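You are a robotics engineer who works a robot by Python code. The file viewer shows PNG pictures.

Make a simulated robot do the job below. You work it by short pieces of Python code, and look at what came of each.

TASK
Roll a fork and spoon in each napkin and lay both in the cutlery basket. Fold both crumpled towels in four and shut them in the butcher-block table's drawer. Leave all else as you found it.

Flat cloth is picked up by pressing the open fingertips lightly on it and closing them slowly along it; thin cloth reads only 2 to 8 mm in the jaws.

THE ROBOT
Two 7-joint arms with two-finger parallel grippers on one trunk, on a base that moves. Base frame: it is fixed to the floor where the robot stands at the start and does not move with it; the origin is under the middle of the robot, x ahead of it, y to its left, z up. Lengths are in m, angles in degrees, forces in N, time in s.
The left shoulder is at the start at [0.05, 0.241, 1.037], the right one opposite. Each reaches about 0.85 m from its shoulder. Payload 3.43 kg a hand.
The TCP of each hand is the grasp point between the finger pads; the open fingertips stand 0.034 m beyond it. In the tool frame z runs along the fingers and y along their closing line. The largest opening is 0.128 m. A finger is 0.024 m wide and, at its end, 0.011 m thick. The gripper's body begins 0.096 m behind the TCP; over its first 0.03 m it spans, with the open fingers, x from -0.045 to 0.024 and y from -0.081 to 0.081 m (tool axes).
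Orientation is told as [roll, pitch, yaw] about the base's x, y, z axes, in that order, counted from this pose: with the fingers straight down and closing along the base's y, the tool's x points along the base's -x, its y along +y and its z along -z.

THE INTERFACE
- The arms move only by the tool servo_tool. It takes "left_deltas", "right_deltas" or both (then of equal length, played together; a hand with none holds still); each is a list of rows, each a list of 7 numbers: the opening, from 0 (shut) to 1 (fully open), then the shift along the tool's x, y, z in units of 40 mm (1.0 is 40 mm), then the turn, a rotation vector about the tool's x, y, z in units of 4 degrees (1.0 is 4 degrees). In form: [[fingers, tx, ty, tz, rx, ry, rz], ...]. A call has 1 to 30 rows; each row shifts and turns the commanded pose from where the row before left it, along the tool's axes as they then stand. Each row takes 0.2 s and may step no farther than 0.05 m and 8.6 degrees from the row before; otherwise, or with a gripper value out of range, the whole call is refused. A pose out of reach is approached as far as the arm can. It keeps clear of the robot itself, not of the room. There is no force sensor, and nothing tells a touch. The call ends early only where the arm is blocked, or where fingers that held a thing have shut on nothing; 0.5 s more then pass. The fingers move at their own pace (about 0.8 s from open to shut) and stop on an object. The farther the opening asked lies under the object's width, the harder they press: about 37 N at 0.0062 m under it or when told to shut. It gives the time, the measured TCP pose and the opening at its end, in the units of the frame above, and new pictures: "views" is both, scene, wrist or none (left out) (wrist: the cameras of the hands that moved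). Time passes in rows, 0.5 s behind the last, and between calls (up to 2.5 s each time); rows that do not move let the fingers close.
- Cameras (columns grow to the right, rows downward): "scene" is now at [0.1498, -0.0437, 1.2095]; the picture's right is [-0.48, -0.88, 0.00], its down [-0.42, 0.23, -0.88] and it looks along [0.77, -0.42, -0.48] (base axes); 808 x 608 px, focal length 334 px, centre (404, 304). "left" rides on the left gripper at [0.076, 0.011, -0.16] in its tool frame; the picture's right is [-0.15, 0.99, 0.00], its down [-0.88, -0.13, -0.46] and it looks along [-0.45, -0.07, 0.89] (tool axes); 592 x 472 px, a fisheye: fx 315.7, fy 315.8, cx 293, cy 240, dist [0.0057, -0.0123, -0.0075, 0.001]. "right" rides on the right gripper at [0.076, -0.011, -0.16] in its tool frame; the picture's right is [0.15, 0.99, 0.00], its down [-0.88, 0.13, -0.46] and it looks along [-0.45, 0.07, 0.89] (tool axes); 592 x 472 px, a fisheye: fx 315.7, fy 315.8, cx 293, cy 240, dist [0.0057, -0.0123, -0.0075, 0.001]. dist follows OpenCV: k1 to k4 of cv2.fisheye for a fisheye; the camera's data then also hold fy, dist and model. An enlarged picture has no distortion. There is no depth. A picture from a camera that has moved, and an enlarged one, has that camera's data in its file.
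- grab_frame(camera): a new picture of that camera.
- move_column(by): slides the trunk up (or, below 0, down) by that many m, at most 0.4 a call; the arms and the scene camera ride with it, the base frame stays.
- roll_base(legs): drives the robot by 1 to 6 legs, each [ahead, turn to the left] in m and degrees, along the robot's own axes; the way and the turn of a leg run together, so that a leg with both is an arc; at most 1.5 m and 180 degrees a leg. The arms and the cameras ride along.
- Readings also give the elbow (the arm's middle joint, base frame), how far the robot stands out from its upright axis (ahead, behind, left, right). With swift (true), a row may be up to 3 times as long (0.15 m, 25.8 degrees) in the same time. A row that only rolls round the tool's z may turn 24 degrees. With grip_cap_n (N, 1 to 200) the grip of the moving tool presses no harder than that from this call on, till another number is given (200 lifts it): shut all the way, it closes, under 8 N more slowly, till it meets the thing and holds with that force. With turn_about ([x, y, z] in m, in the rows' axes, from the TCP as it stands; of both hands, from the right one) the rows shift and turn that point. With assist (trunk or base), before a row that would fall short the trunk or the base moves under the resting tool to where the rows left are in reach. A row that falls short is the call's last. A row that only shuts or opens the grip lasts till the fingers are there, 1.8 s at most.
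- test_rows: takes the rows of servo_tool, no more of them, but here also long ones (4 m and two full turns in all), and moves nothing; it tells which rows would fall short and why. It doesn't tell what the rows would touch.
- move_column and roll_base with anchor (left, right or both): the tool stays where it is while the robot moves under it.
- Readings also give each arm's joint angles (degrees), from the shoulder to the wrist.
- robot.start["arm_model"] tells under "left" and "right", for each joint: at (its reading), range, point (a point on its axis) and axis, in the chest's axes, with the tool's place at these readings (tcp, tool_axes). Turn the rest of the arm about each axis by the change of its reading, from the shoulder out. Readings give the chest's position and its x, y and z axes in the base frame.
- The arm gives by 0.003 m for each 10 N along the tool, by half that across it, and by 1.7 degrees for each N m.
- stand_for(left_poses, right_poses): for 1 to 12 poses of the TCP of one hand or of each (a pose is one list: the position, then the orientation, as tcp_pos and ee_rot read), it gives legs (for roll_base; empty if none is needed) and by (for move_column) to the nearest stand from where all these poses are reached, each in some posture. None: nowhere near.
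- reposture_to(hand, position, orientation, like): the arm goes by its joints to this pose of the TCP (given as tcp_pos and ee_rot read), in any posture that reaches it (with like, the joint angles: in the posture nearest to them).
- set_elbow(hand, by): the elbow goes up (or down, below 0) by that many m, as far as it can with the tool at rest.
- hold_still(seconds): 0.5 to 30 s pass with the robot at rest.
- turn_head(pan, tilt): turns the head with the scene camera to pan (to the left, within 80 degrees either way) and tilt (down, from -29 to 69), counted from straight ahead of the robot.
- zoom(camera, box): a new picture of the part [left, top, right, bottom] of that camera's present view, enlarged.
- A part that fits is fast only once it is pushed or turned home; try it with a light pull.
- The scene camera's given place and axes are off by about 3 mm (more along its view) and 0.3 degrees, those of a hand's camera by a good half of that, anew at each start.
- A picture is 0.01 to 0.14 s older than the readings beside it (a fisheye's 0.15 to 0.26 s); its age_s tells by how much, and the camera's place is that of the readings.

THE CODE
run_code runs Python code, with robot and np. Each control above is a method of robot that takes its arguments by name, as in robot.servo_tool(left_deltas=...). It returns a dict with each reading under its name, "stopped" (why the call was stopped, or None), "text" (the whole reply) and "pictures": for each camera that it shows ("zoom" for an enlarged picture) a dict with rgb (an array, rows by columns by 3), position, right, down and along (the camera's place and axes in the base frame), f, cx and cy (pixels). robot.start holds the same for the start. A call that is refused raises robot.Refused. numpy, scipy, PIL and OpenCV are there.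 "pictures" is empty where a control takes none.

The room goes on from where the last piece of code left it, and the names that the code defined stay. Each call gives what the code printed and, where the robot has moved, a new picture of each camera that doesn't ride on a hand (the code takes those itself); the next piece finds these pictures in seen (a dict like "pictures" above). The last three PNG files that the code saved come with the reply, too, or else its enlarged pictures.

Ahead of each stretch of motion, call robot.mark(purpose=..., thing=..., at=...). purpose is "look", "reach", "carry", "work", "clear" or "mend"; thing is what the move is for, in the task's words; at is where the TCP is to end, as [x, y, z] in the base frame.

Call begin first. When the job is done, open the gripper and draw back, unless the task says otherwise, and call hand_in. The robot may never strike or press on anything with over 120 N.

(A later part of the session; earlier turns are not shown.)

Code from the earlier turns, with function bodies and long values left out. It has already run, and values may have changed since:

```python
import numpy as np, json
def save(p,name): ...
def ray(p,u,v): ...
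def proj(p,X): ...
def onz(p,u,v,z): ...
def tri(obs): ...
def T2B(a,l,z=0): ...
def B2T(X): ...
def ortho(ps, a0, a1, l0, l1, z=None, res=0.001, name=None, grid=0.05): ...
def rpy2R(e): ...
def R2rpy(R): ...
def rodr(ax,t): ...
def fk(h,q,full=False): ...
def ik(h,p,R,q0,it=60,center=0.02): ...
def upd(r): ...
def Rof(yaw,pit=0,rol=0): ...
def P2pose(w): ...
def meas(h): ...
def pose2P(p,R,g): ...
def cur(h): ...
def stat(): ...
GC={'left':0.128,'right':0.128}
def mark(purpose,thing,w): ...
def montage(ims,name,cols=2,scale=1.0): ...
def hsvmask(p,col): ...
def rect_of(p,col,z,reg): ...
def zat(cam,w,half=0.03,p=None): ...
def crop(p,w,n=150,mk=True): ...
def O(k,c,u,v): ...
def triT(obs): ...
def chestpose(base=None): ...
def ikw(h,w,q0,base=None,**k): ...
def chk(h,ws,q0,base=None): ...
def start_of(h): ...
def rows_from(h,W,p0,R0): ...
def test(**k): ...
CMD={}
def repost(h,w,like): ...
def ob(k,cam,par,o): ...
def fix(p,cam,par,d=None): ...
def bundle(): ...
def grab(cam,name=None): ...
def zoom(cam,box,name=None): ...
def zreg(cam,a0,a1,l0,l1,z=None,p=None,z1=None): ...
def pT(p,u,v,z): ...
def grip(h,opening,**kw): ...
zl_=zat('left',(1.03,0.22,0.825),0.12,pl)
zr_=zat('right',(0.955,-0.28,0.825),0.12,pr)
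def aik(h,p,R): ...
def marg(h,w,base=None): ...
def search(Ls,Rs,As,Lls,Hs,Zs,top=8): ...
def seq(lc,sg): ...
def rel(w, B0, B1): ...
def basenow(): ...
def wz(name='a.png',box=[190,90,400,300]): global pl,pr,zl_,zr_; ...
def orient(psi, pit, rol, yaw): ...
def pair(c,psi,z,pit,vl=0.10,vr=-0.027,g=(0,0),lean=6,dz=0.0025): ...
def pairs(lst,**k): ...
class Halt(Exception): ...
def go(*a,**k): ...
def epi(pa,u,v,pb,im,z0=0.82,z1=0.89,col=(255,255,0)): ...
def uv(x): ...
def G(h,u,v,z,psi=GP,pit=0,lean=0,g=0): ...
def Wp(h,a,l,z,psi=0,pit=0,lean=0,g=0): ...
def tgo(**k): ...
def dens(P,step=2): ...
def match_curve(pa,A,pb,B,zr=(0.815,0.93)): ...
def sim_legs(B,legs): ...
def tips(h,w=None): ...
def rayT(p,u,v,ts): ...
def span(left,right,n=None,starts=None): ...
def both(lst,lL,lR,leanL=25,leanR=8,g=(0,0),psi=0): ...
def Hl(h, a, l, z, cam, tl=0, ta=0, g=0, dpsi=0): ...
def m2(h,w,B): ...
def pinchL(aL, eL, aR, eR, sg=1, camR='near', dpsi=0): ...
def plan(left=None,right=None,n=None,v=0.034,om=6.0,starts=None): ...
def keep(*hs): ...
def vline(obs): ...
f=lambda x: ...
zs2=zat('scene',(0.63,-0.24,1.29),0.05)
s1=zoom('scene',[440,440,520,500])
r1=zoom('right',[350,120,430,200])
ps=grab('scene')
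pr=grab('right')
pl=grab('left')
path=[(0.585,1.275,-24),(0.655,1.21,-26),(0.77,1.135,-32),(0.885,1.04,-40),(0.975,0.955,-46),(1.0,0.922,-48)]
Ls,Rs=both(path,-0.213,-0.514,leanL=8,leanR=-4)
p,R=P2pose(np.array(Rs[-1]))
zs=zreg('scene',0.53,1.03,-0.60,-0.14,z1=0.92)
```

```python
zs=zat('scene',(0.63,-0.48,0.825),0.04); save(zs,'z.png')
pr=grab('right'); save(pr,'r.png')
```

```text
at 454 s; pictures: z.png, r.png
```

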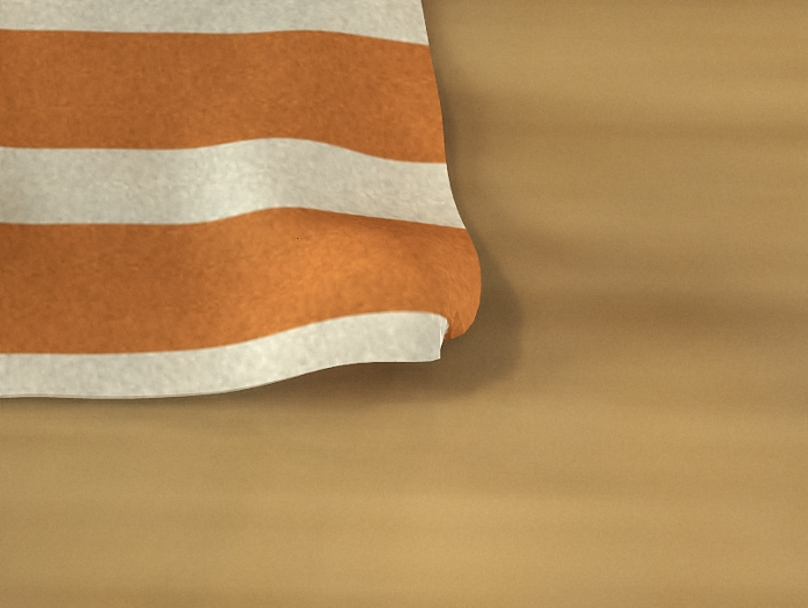

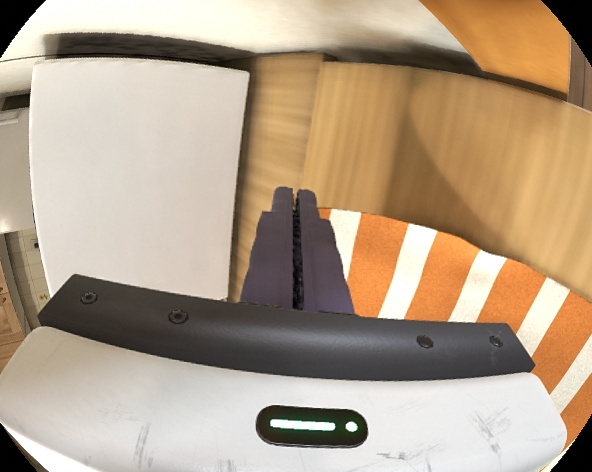

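```python
pathL=[(0.93,-0.210,0.955,-46),(0.835,-0.205,0.965,-43),(0.74,-0.201,0.922,-39),(0.677,-0.198,0.87,-35),(0.643,-0.197,0.840,-32)]
Ls=[Wp('left',a,l,z,-2,p,8) for a,l,z,p in pathL]
Rs=[Wp('right',a-0.018*k,l-0.3005,z-0.002*k,-2,p,-4+3*k) for (a,l,z,p),k in zip(pathL,[0.4,0.7,0.9,1,1])]
print([m2('left',w,basenow()) for w in Ls],[m2('right',w,basenow()) for w in Rs])
mark('work','orange towel, first fold',Rs[-1])
tgo(left=Ls,right=Rs,n=[3,3,4,3,3],starts=keep())
zs=zreg('scene',0.56,0.90,-0.56,-0.14)
wz('a.png',[130,70,460,340])
ortho([zs],0.56,0.90,-0.56,-0.14,z=0.824,res=0.0005,name='o.png',grid=0.02)
```

```text
[51, 39, 21, 13, 10] [50, 32, 14, 6, 4]
left 16 rows -> [0.6427, -0.1973, 0.8396, -91.855, -31.6916, -8.9253, 0.002] err [-0.0003, -0.0003, -0.0004] [89.6, 42.8, -114.2, 134.0, 37.7, -68.3, 10.6]
right 16 rows -> [0.6255, -0.4975, 0.8376, 88.4406, -31.9535, -2.0344, 0.002] err [0.0005, -0.0, -0.0004] [94.0, 47.8, -121.4, 139.9, 37.0, -78.1, 17.2]
at 458 s; pictures: scene, a.png, o.png
```

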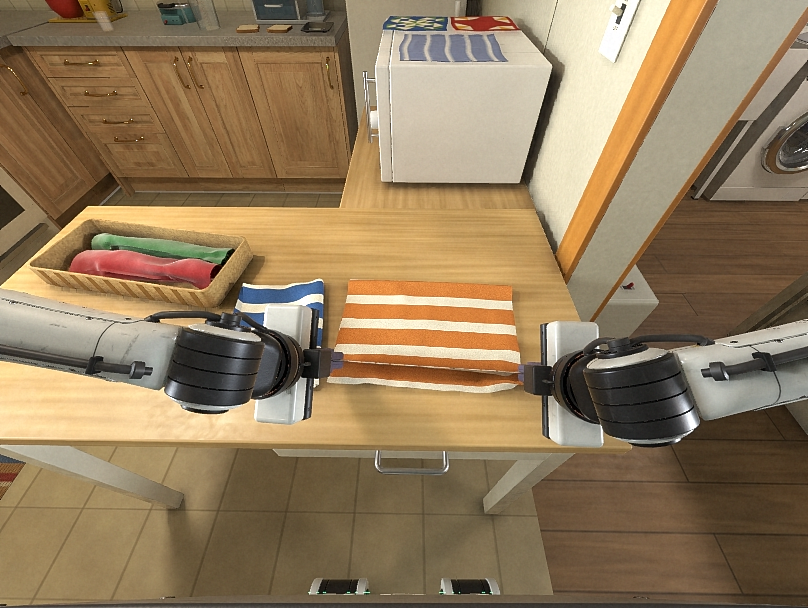

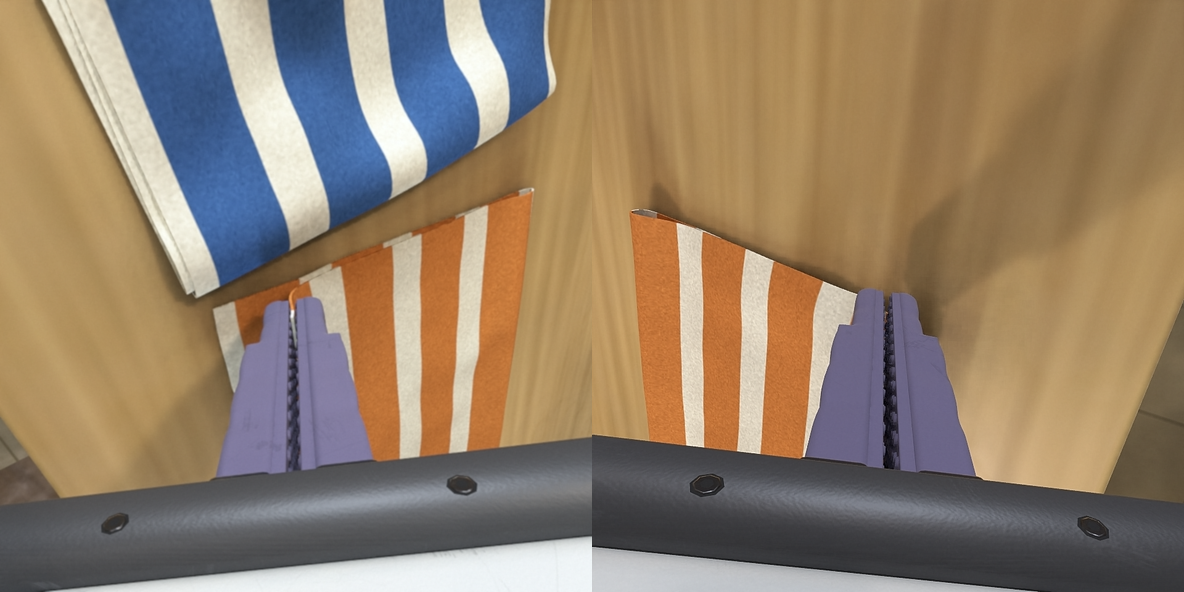

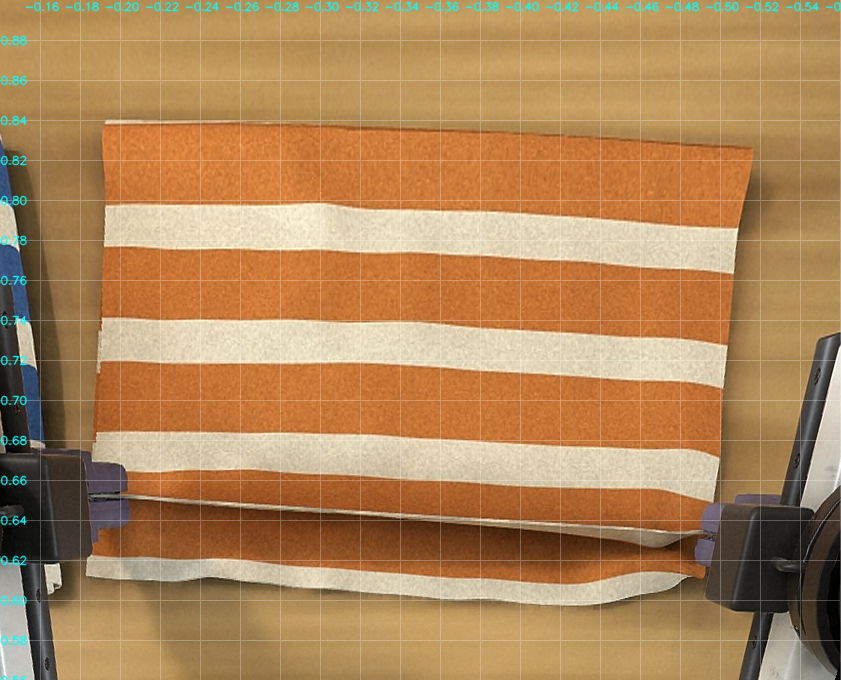

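```python
tgo(left=[Wp('left',0.638,-0.197,0.835,-2,-31,8)],right=[Wp('right',0.620,-0.4975,0.835,-2,-30,-1)],n=[2],starts=keep())
mark('clear','orange towel',[0.59,-0.51,0.88])
go(left=[Wp('left',0.641,-0.197,0.838,-2,-31,8,0.016)],right=[Wp('right',0.623,-0.4975,0.838,-2,-30,-1,0.016)],n=[3],starts=keep())
Ls=[Wp('left',0.613,-0.194,0.840,-2,-24,8,0.018),Wp('left',0.602,-0.19,0.885,-2,-12,6,0.02)]
Rs=[Wp('right',0.600,-0.503,0.840,-2,-22,0,0.018),Wp('right',0.592,-0.515,0.885,-2,-10,2,0.02)]
tgo(left=Ls,right=Rs,n=[3,3],starts=keep())
zs=zreg('scene',0.56,0.90,-0.56,-0.14); save(zs,'z.png')
ortho([zs],0.56,0.90,-0.56,-0.14,z=0.824,res=0.0005,name='o.png',grid=0.02)
wz('a.png',[150,70,440,320])
```

```text
left 2 rows -> [0.638, -0.1976, 0.8348, -91.8219, -30.6877, -9.0115, 0.002] err [0.0, -0.0006, -0.0002] [89.1, 42.8, -114.4, 133.9, 38.1, -68.1, 10.5]
right 2 rows -> [0.622, -0.4969, 0.8351, 88.3775, -30.153, -1.9844, 0.002] err [0.002, 0.0006, 0.0001] [94.3, 47.8, -120.9, 139.4, 39.5, -77.3, 16.1]
left 3 rows -> [0.6409, -0.1968, 0.8383, -91.7191, -30.8025, -8.9635, 0.0158] err [-0.0001, 0.0002, 0.0003] [89.6, 43.0, -114.0, 133.7, 38.9, -67.9, 10.0]
right 3 rows -> [0.6244, -0.4971, 0.8378, 88.3775, -30.153, -1.9844, 0.016] err [0.0014, 0.0004, -0.0002] [94.7, 47.9, -120.5, 139.2, 40.3, -77.1, 15.5]
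left 6 rows -> [0.6015, -0.1902, 0.8851, -92.1497, -11.8877, -6.6943, 0.0189] err [-0.0005, -0.0002, 0.0001] [101.2, 43.2, -107.0, 129.1, 78.9, -70.0, -5.7]
right 6 rows -> [0.5927, -0.5155, 0.8844, 88.0494, -10.3596, 1.7791, 0.0191] err [0.0007, -0.0005, -0.0006] [107.7, 57.1, -114.2, 133.5, 80.6, -72.6, -10.5]
at 463 s; pictures: scene, z.png, o.png, a.png
```

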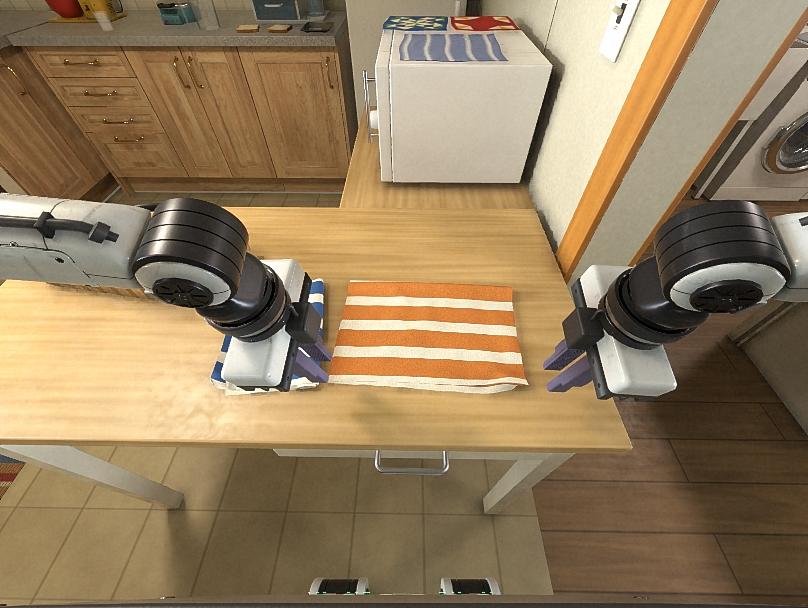

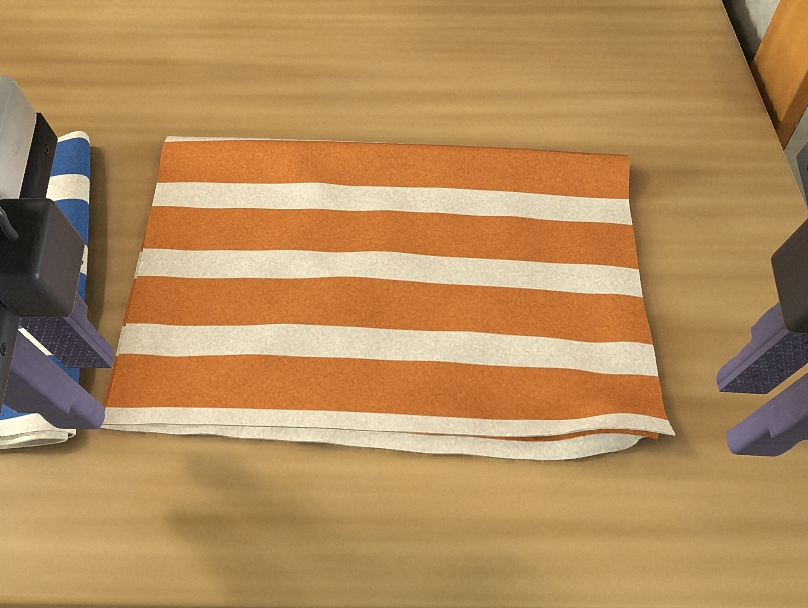

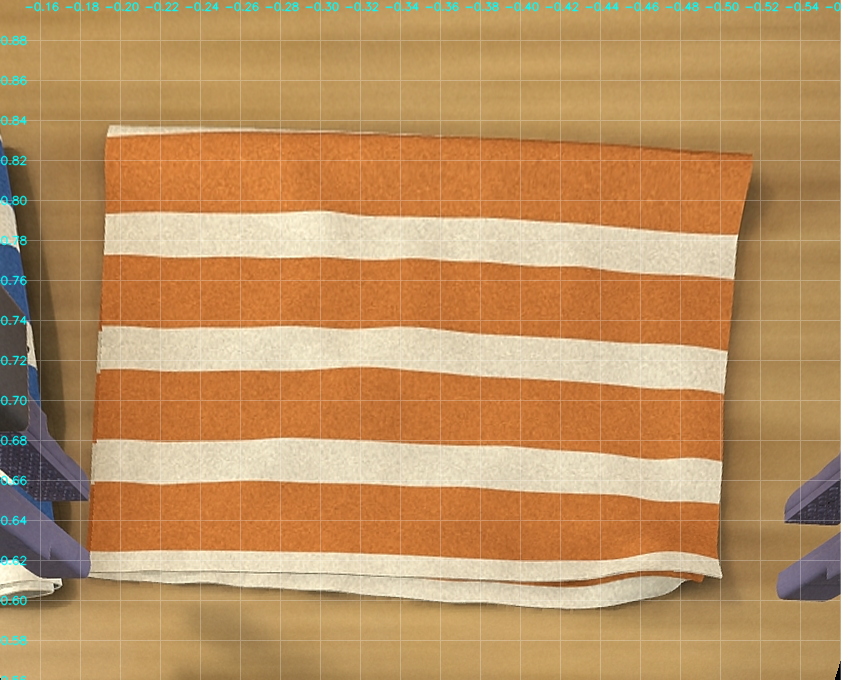

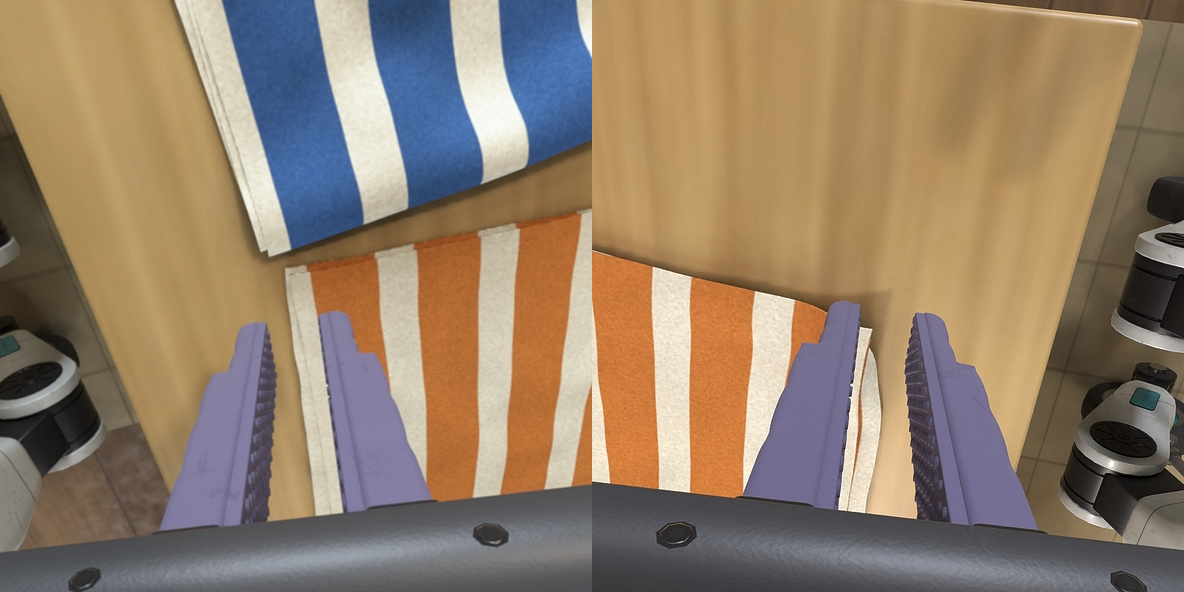

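```python
for hd in (-20,-17,-14,-11):
    Bq=(0.30,-0.323,hd,1.168); print(hd,m2('left',Hl('left',0.798,-0.495,0.822,'far',-3,0,0,-2),Bq),m2('right',Hl('right',0.632,-0.49,0.822,'near',-3,0,0,-2),Bq),'apex',m2('left',Hl('left',0.80,-0.35,0.915,'far',10,4),Bq),m2('right',Hl('right',0.632,-0.345,0.915,'near',10,0),Bq))
for hd in (5,8,11,14):
    Bq=(0.30,-0.323,hd,1.168); print(hd,m2('left',Hl('left',0.81,-0.215,0.84,'far',20,4),Bq),m2('right',Hl('right',0.64,-0.21,0.84,'near',20,0),Bq),'apex',m2('left',Hl('left',0.80,-0.35,0.915,'far',10,4),Bq),m2('right',Hl('right',0.632,-0.345,0.915,'near',10,0),Bq))
```

```text
-20 26 33 apex 38 12
-17 21 30 apex 41 15
-14 16 28 apex 42 18
-11 9 25 apex 43 21
5 40 1 apex 29 27
8 38 7 apex 24 27
11 36 12 apex 20 25
14 33 15 apex 15 23
at 463 s; pictures: none, as the robot has not moved
```

```python
wL=Hl('left',0.797,-0.498,0.850,'far',-2.5,0,0.040,dpsi=-2); wR=Hl('right',0.639,-0.491,0.850,'near',-2.5,0,0.040,dpsi=-2)
mark('reach','orange towel, right edge',wL)
r=upd(robot.roll_base(legs=[[0.082,-16.7]])); stat()
Ls=[Wp('left',0.775,-0.40,0.90,-55,-3,3,0.03),wL]; Rs=[Wp('right',0.615,-0.56,0.885,-55,-4,2,0.03),wR]
tgo(left=Ls,right=Rs,starts=keep())
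wz('a.png',[170,80,420,310])
```

```text
left [0.7013, -0.3167, 0.885, -108.6308, -9.507, -9.7972, 0.0189] [101.2, 43.1, -106.9, 129.1, 78.8, -70.0, -5.6]
right [0.5998, -0.6254, 0.8844, 71.7237, -10.4373, -1.2375, 0.0191] [107.7, 57.1, -114.2, 133.5, 80.6, -72.7, -10.4]
base [ 0.299 -0.326] -15.7 chest z 1.1702 t 464.1 out [0.43, 0.28, 0.5, 0.56]
stale left
stale right
left 14 rows -> [0.797, -0.4979, 0.8501, 177.9983, -0.1837, 2.395, 0.0389] err [0.0, 0.0001, 0.0001] [90.1, -4.3, -101.8, 54.3, 96.2, -82.7, -108.0]
right 14 rows -> [0.6395, -0.4906, 0.8499, -1.9017, 0.1203, 2.4053, 0.0383] err [0.0005, 0.0004, -0.0001] [97.6, 26.8, -108.1, 112.9, 91.7, -71.7, 70.6]
at 468 s; pictures: scene, a.png
```

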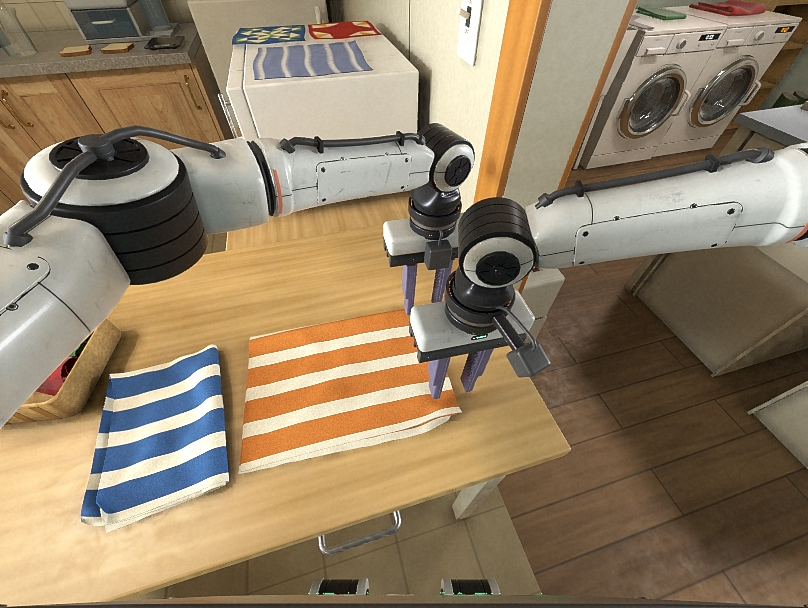

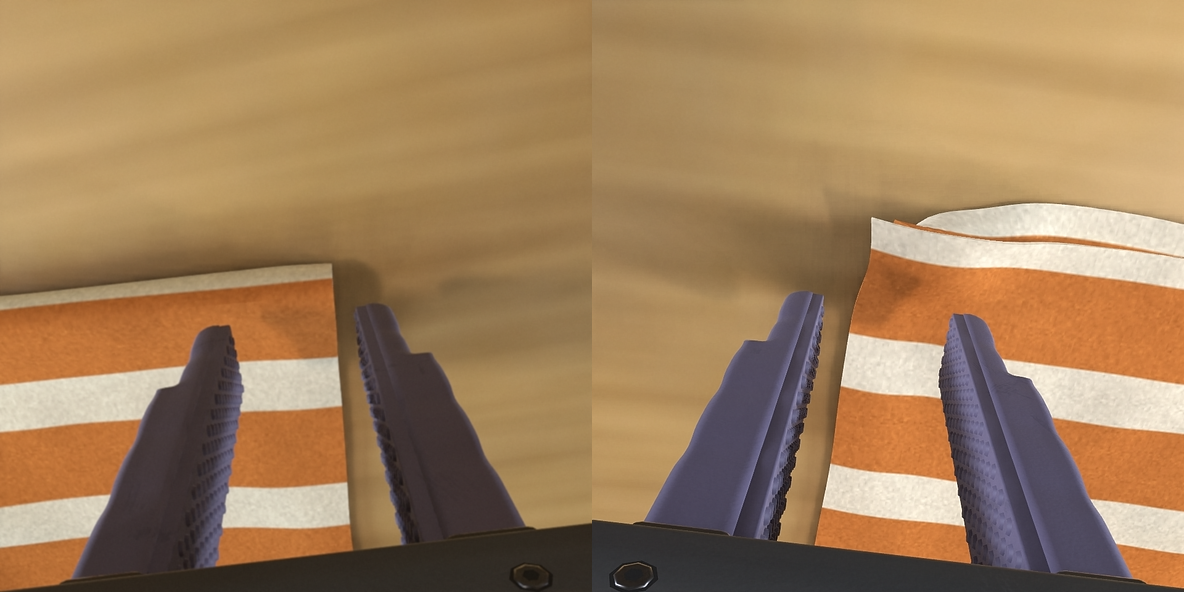

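```python
eL=pT(zl_,337,335,0.826); eR=pT(zr_,260,320,0.825); print(eL,eR,'far corner',pT(zl_,331,264,0.83),'near',pT(zr_,279,217,0.828))
liL=eL[1]+0.029; liR=eR[1]+0.029
FL=lambda l,z,g,t=0,a=0.796: Hl('left',a,l,z,'far',t,0,g,-2)
FR=lambda l,z,g,t=0,a=0.639: Hl('right',a,l,z,'near',t,0,g,-2)
go(left=[FL(liL-0.0195,0.832,0.039,-2),FL(liL-0.0195,0.8186,0.039,-2)],right=[FR(liR-0.019,0.832,0.038,-2),FR(liR-0.019,0.8186,0.038,-2)],n=[2,2],starts=keep())
go(left=[FL(liL-0.011,0.8186,0.019,-3.3)],right=[FR(liR-0.011,0.8186,0.019,-3.3)],n=[5],starts=keep())
wz('a.png',[200,110,390,290])
```

```text
[ 0.7923 -0.5093  0.826 ] [ 0.6425 -0.4991  0.825 ] far corner [ 0.8194 -0.5113  0.83  ] near [ 0.606  -0.4963  0.828 ]
left 4 rows -> [0.7965, -0.4997, 0.8214, 178.099, -0.063, 1.899, 0.0389] err [0.0005, 0.0001, 0.0028] [87.7, -5.1, -104.2, 52.6, 96.2, -79.3, -108.7]
right 4 rows -> [0.6396, -0.4888, 0.8215, -1.901, -0.2629, 1.8923, 0.0382] err [0.0006, 0.0003, 0.0029] [94.6, 25.4, -110.1, 111.7, 87.6, -69.7, 71.9]
left 5 rows -> [0.796, -0.493, 0.8218, 177.9969, -0.0119, 3.2015, 0.0184] err [0.0, -0.0017, 0.0032] [87.9, -5.0, -104.4, 53.0, 96.1, -80.4, -108.6]
right 5 rows -> [0.6404, -0.4819, 0.822, -2.0032, -0.515, 3.284, 0.0187] err [0.0014, -0.0008, 0.0034] [94.1, 25.5, -109.5, 111.8, 87.5, -68.9, 72.0]
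at 470 s; pictures: scene, a.png
```

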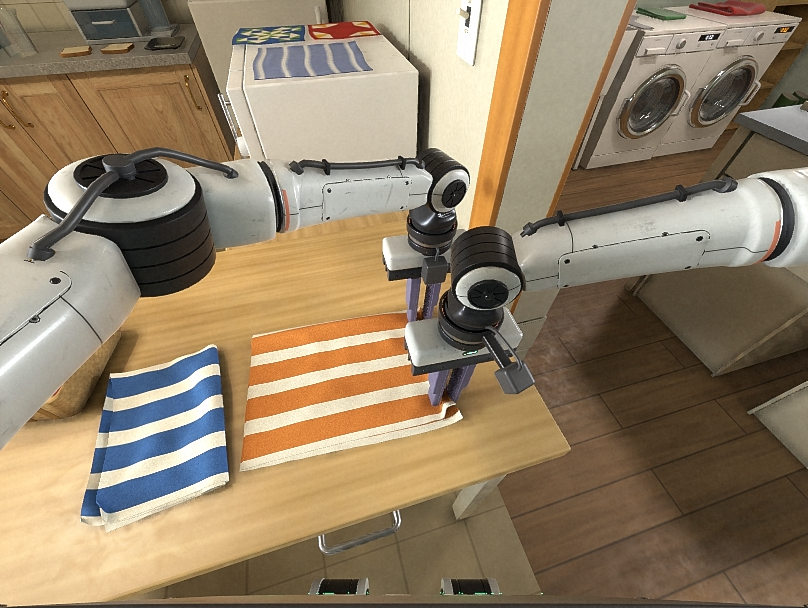

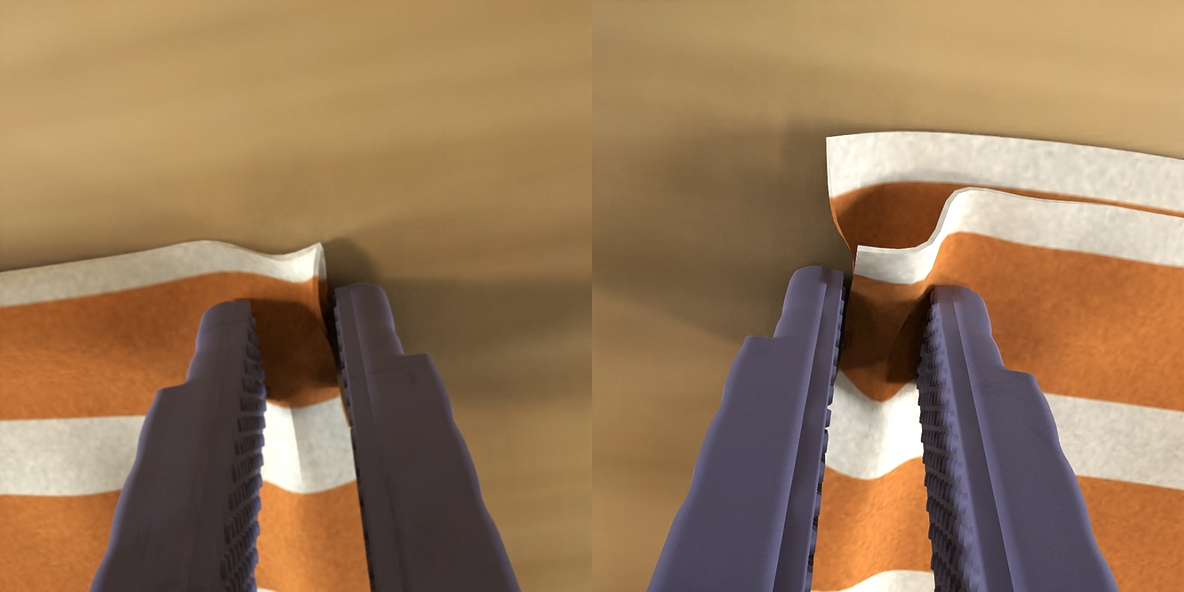

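```python
import inspect
print(FL(liL-0.007,0.8195,0,-3), FR(liR-0.008,0.8195,0,-3))
print(cur('left'),cur('right'))
print(basenow())
pl=grab('left');pr=grab('right');ps=grab('scene')
```

```text
[0.796, np.float64(-0.48729999999999996), 0.8195, np.float64(177.9972575415963), np.float64(-0.10479415724505178), np.float64(2.9981708106714255), 0] [0.639, np.float64(-0.47809999999999997), 0.8195, np.float64(-2.0027424584037385), np.float64(-0.10479415724505814), np.float64(2.9981708106714255), 0]
[ 7.96045224e-01 -4.92993908e-01  8.21753066e-01  1.77996875e+02
 -1.18556392e-02  3.20153857e+00  1.84000000e-02] [ 0.64037968 -0.48188568  0.82195721 -2.00324225 -0.51504762  3.28402795
  0.0187    ]
(np.float64(0.29591023030462743), np.float64(-0.32295638343445443), np.float64(-15.799999999999997), np.float64(1.1702))
at 470 s; pictures: none, as the robot has not moved
```

```python
wz('a.png'); save(ps,'s.png') if True else None
print(keep(), GC)
```

```text
{'left': array([ 7.96000000e-01, -4.91300000e-01,  8.18600000e-01, -1.82003319e+02,
       -1.15295701e-01,  3.29798751e+00,  1.90000000e-02]), 'right': array([ 0.639     , -0.4811    ,  0.8186    , -2.00331917, -0.1152957 ,
        3.29798751,  0.019     ])} {'left': 0.019, 'right': 0.019}
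at 470 s; pictures: a.png, s.png
```

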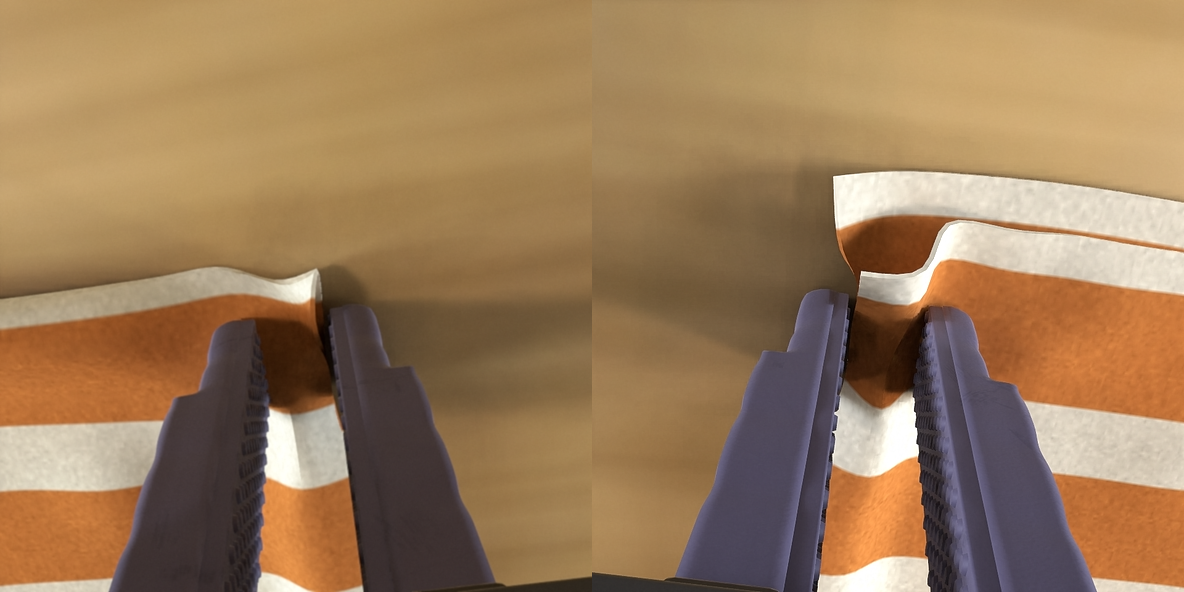

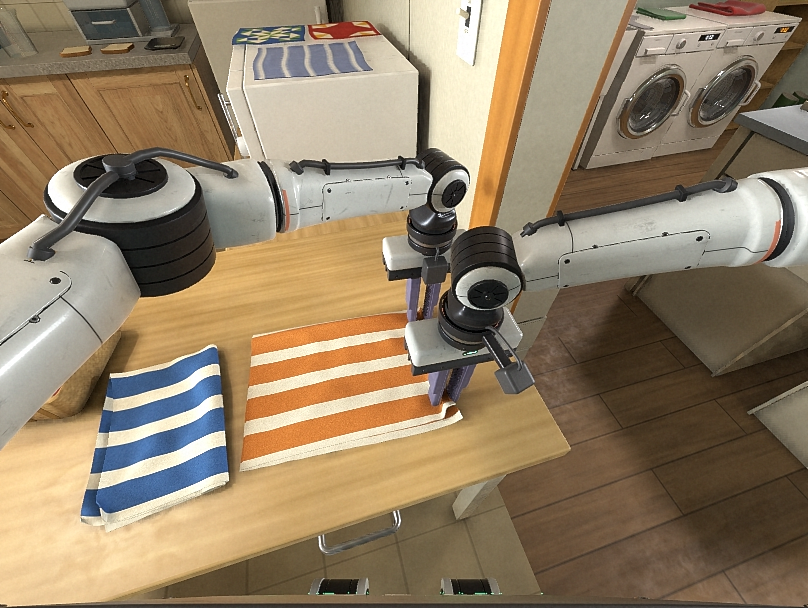

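```python
mark('reach','orange towel',FR(liR-0.008,0.8195,0,-3))
go(left=[FL(liL-0.007,0.8195,0,-3)],right=[FR(liR-0.008,0.8195,0,-3)],n=[4],starts=keep()); grip(['left','right'],0)
wz('a.png')
```

```text
left 4 rows -> [0.7954, -0.4886, 0.8223, 177.6971, -0.2164, 2.8936, 0.0032] err [-0.0006, -0.0013, 0.0028] [88.2, -3.5, -104.4, 55.5, 95.7, -80.0, -107.8]
right 4 rows -> [0.6408, -0.4781, 0.8222, -2.0023, -0.4975, 2.7843, 0.0045] err [0.0018, 0.0, 0.0027] [94.2, 24.4, -109.4, 111.4, 87.6, -69.3, 72.8]
grip [0.0032, 0.0045]
at 472 s; pictures: scene, a.png
```

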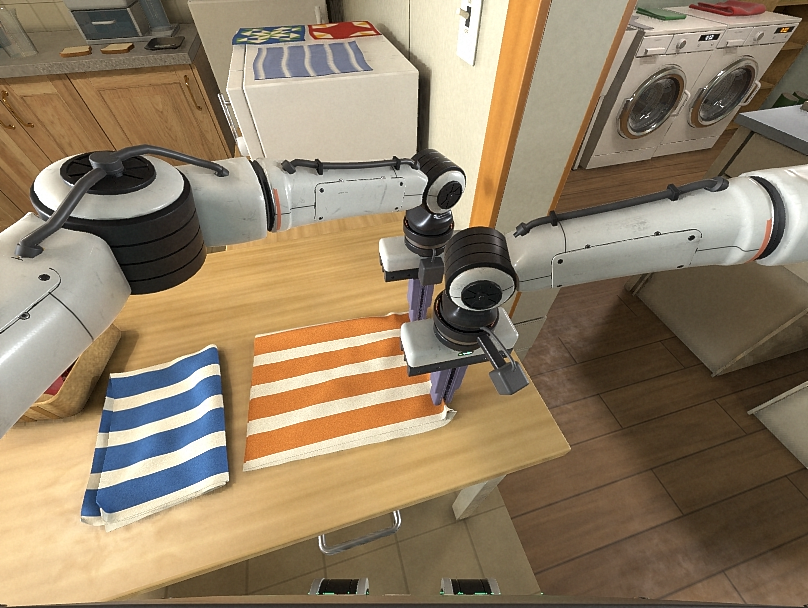

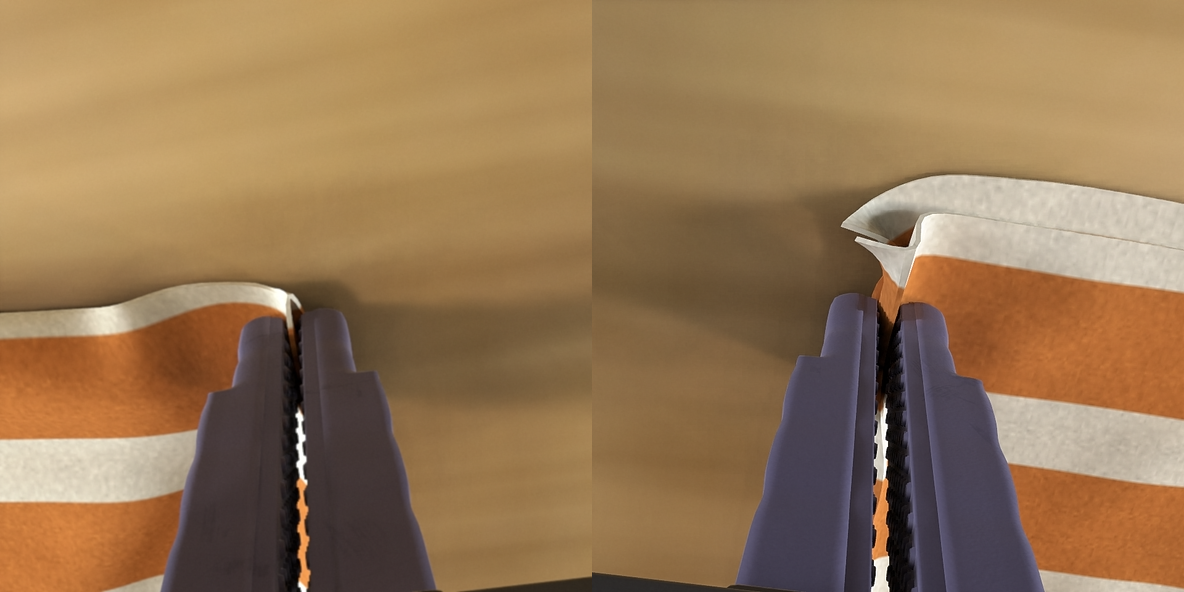

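```python
ps=grab('scene'); z=zreg('scene',0.57,0.87,-0.55,-0.13); ortho(z,0.57,0.87,-0.55,-0.13,res=0.0005,name='o.png',z=0.822)
Ls=[FL(-0.478,0.845,0,0),FL(-0.44,0.885,0,4),FL(-0.39,0.912,0,8),FL(-0.35,0.915,0,10)]
Rs=[FR(-0.470,0.845,0,0),FR(-0.434,0.885,0,4,0.641),FR(-0.386,0.912,0,8,0.642),FR(-0.347,0.915,0,10,0.643)]
B=basenow()
print([m2('left',w,B) for w in Ls],[m2('right',w,B) for w in Rs])
mark('work','orange towel',Rs[-1])
tgo(left=Ls,right=Rs,n=[2,3,3,2],starts=keep())
wz('a.png',[100,40,500,440])
```

```text
[26, 37, 41, 42] [33, 35, 24, 16]
left 10 rows -> [0.7966, -0.3494, 0.9151, 177.7647, 0.4957, -10.1886, 0.0025] err [0.0006, 0.0006, 0.0001] [97.9, 35.9, -98.7, 96.7, 99.0, -75.5, -106.8]
right 10 rows -> [0.6437, -0.3469, 0.915, -2.2333, 0.184, -9.9003, 0.0043] err [0.0007, 0.0001, 0.0] [104.2, -8.3, -100.4, 91.7, 102.7, -87.3, 83.6]
at 474 s; pictures: scene, o.png, a.png
```

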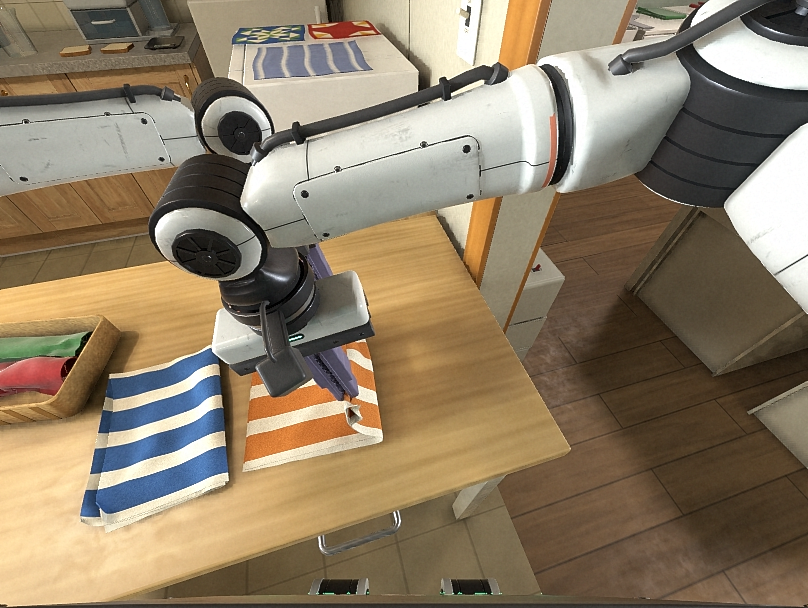

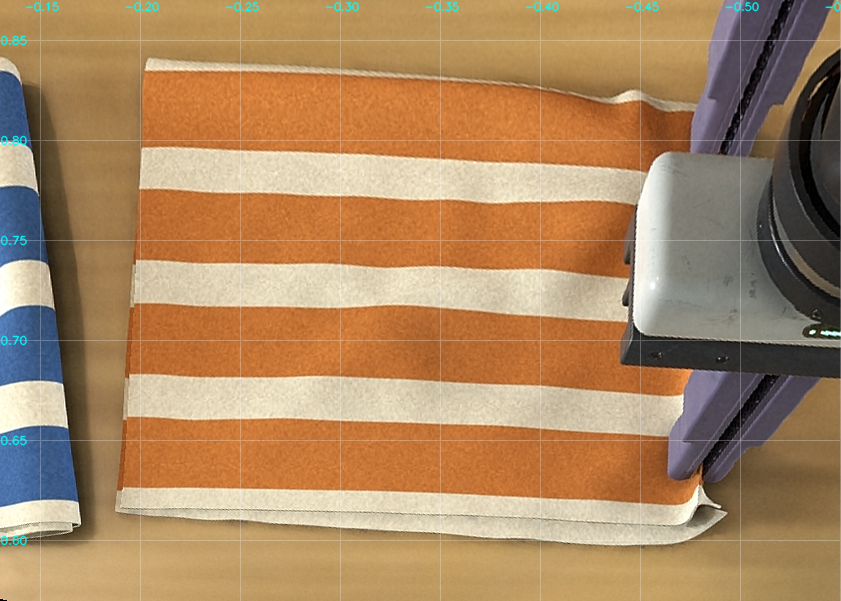

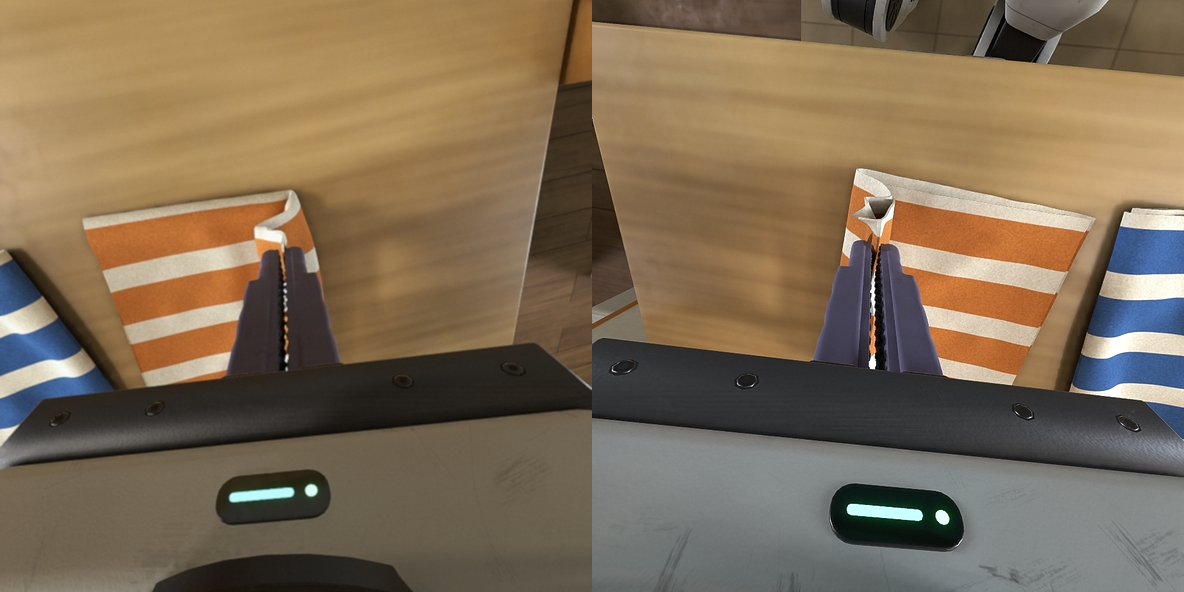

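```python
Ls=[FL(-0.305,0.905,0,13,0.802),FL(-0.265,0.878,0,17,0.807),FL(-0.240,0.853,0,20,0.809),FL(-0.226,0.839,0,20,0.810)]
Rs=[FR(-0.300,0.905,0,13,0.647),FR(-0.258,0.878,0,17,0.651),FR(-0.231,0.853,0,20,0.652),FR(-0.217,0.839,0,20,0.653)]
B=basenow()
for hd in (0,5,11,16):
    B2=(B[0],B[1],hd,B[3])
    print(hd,[m2('left',w,B2) for w in [CMD['left']]+Ls+[FL(-0.19,0.832,0.016,5,0.81)]],[m2('right',w,B2) for w in [CMD['right']]+Rs+[FR(-0.185,0.832,0.016,5,0.653)]])
```

```text
0 [34, 43, 44, 39, 37, 42] [31, 21, 11, -2, -6, 5]
5 [27, 36, 41, 36, 34, 40] [32, 26, 16, 8, 3, 13]
11 [17, 26, 34, 31, 29, 35] [28, 31, 22, 15, 13, 21]
16 [8, 18, 26, 27, 25, 28] [23, 34, 27, 20, 18, 26]
at 474 s; pictures: none, as the robot has not moved
```

```python
mark('work','orange towel',Rs[-1])
upd(robot.roll_base(legs=[[0,27]],anchor='both'))
print(basenow()); print(cur('left').round(4),cur('right').round(4))
for h in ('left','right'): CMD[h]=start_of(h)
tgo(left=Ls[:3],right=Rs[:3],n=[2,3,3],starts=keep())
wz('a.png',[100,40,500,440])
z=zreg('scene',0.57,0.87,-0.42,-0.13); ortho(z,0.57,0.87,-0.42,-0.13,res=0.0005,name='o.png',z=0.824)
```

```text
(np.float64(0.29673408916146277), np.float64(-0.32292093510566494), np.float64(11.6), np.float64(1.1692))
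[ 7.968000e-01 -3.457000e-01  9.151000e-01  1.784755e+02  3.725000e-01
 -1.029380e+01  2.500000e-03] [ 6.44000e-01 -3.44800e-01  9.14700e-01 -1.52360e+00  1.67200e-01
 -1.00991e+01  4.30000e-03]
left 8 rows -> [0.8084, -0.24, 0.8532, 177.551, 0.8414, -20.0831, 0.0025] err [-0.0006, -0.0, 0.0002] [83.7, 15.0, -91.8, 69.7, 101.2, -71.8, -142.1]
right 8 rows -> [0.6526, -0.2307, 0.8532, -1.9155, 0.4551, -19.996, 0.0041] err [0.0006, 0.0003, 0.0002] [97.3, -9.1, -109.8, 80.8, 104.3, -90.4, 99.6]
at 481 s; pictures: scene, a.png, o.png
```

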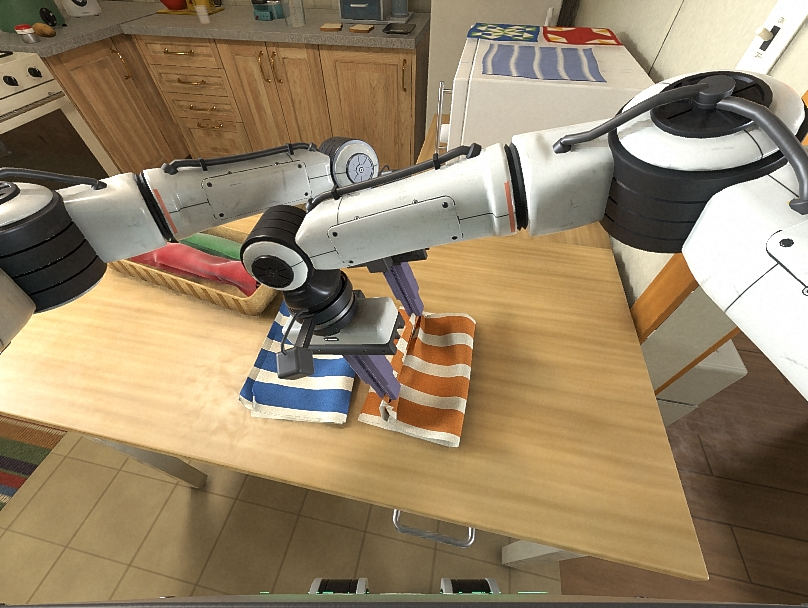

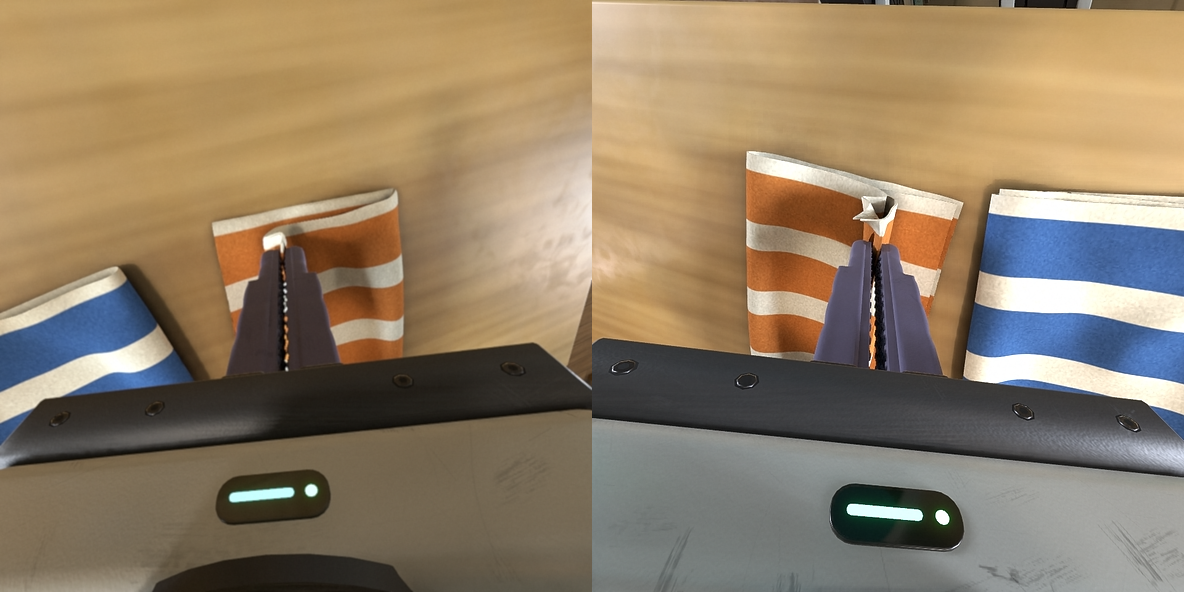

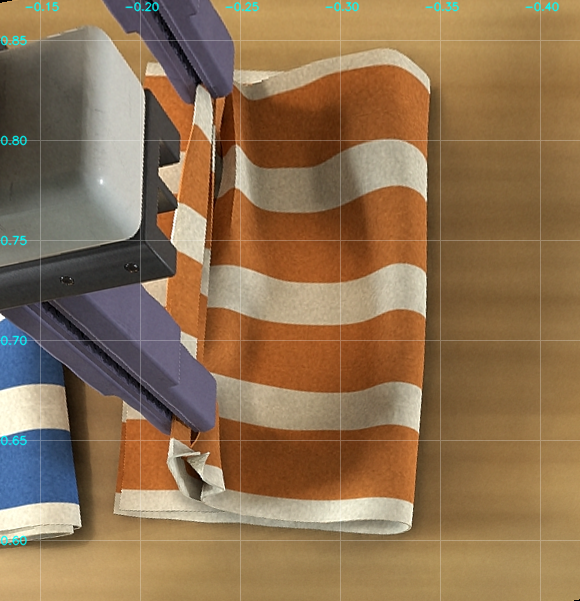

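```python
Ls=[FL(-0.235,0.838,0,20,0.810)]; Rs=[FR(-0.222,0.838,0,20,0.653)]
mark('work','orange towel',Rs[-1])
tgo(left=Ls,right=Rs,n=[3],starts=keep())
wz('b.png',[100,40,500,440])
grip(['left','right'],0.016)
wz('a.png',[150,60,450,360])
z=zreg('scene',0.57,0.87,-0.42,-0.13); ortho(z,0.57,0.87,-0.42,-0.13,res=0.0005,name='o.png',z=0.824)
```

```text
left 3 rows -> [0.8092, -0.2353, 0.8386, 177.5511, 0.9413, -20.0791, 0.0025] err [-0.0008, -0.0003, 0.0006] [82.1, 15.1, -92.0, 68.7, 100.5, -71.0, -143.4]
right 3 rows -> [0.6539, -0.222, 0.8382, -1.9155, 0.3552, -19.9991, 0.0043] err [0.0009, -0.0, 0.0002] [95.3, -11.0, -110.8, 77.6, 103.1, -89.8, 98.8]
grip [0.0157, 0.0164]
at 487 s; pictures: scene, b.png, a.png, o.png
```

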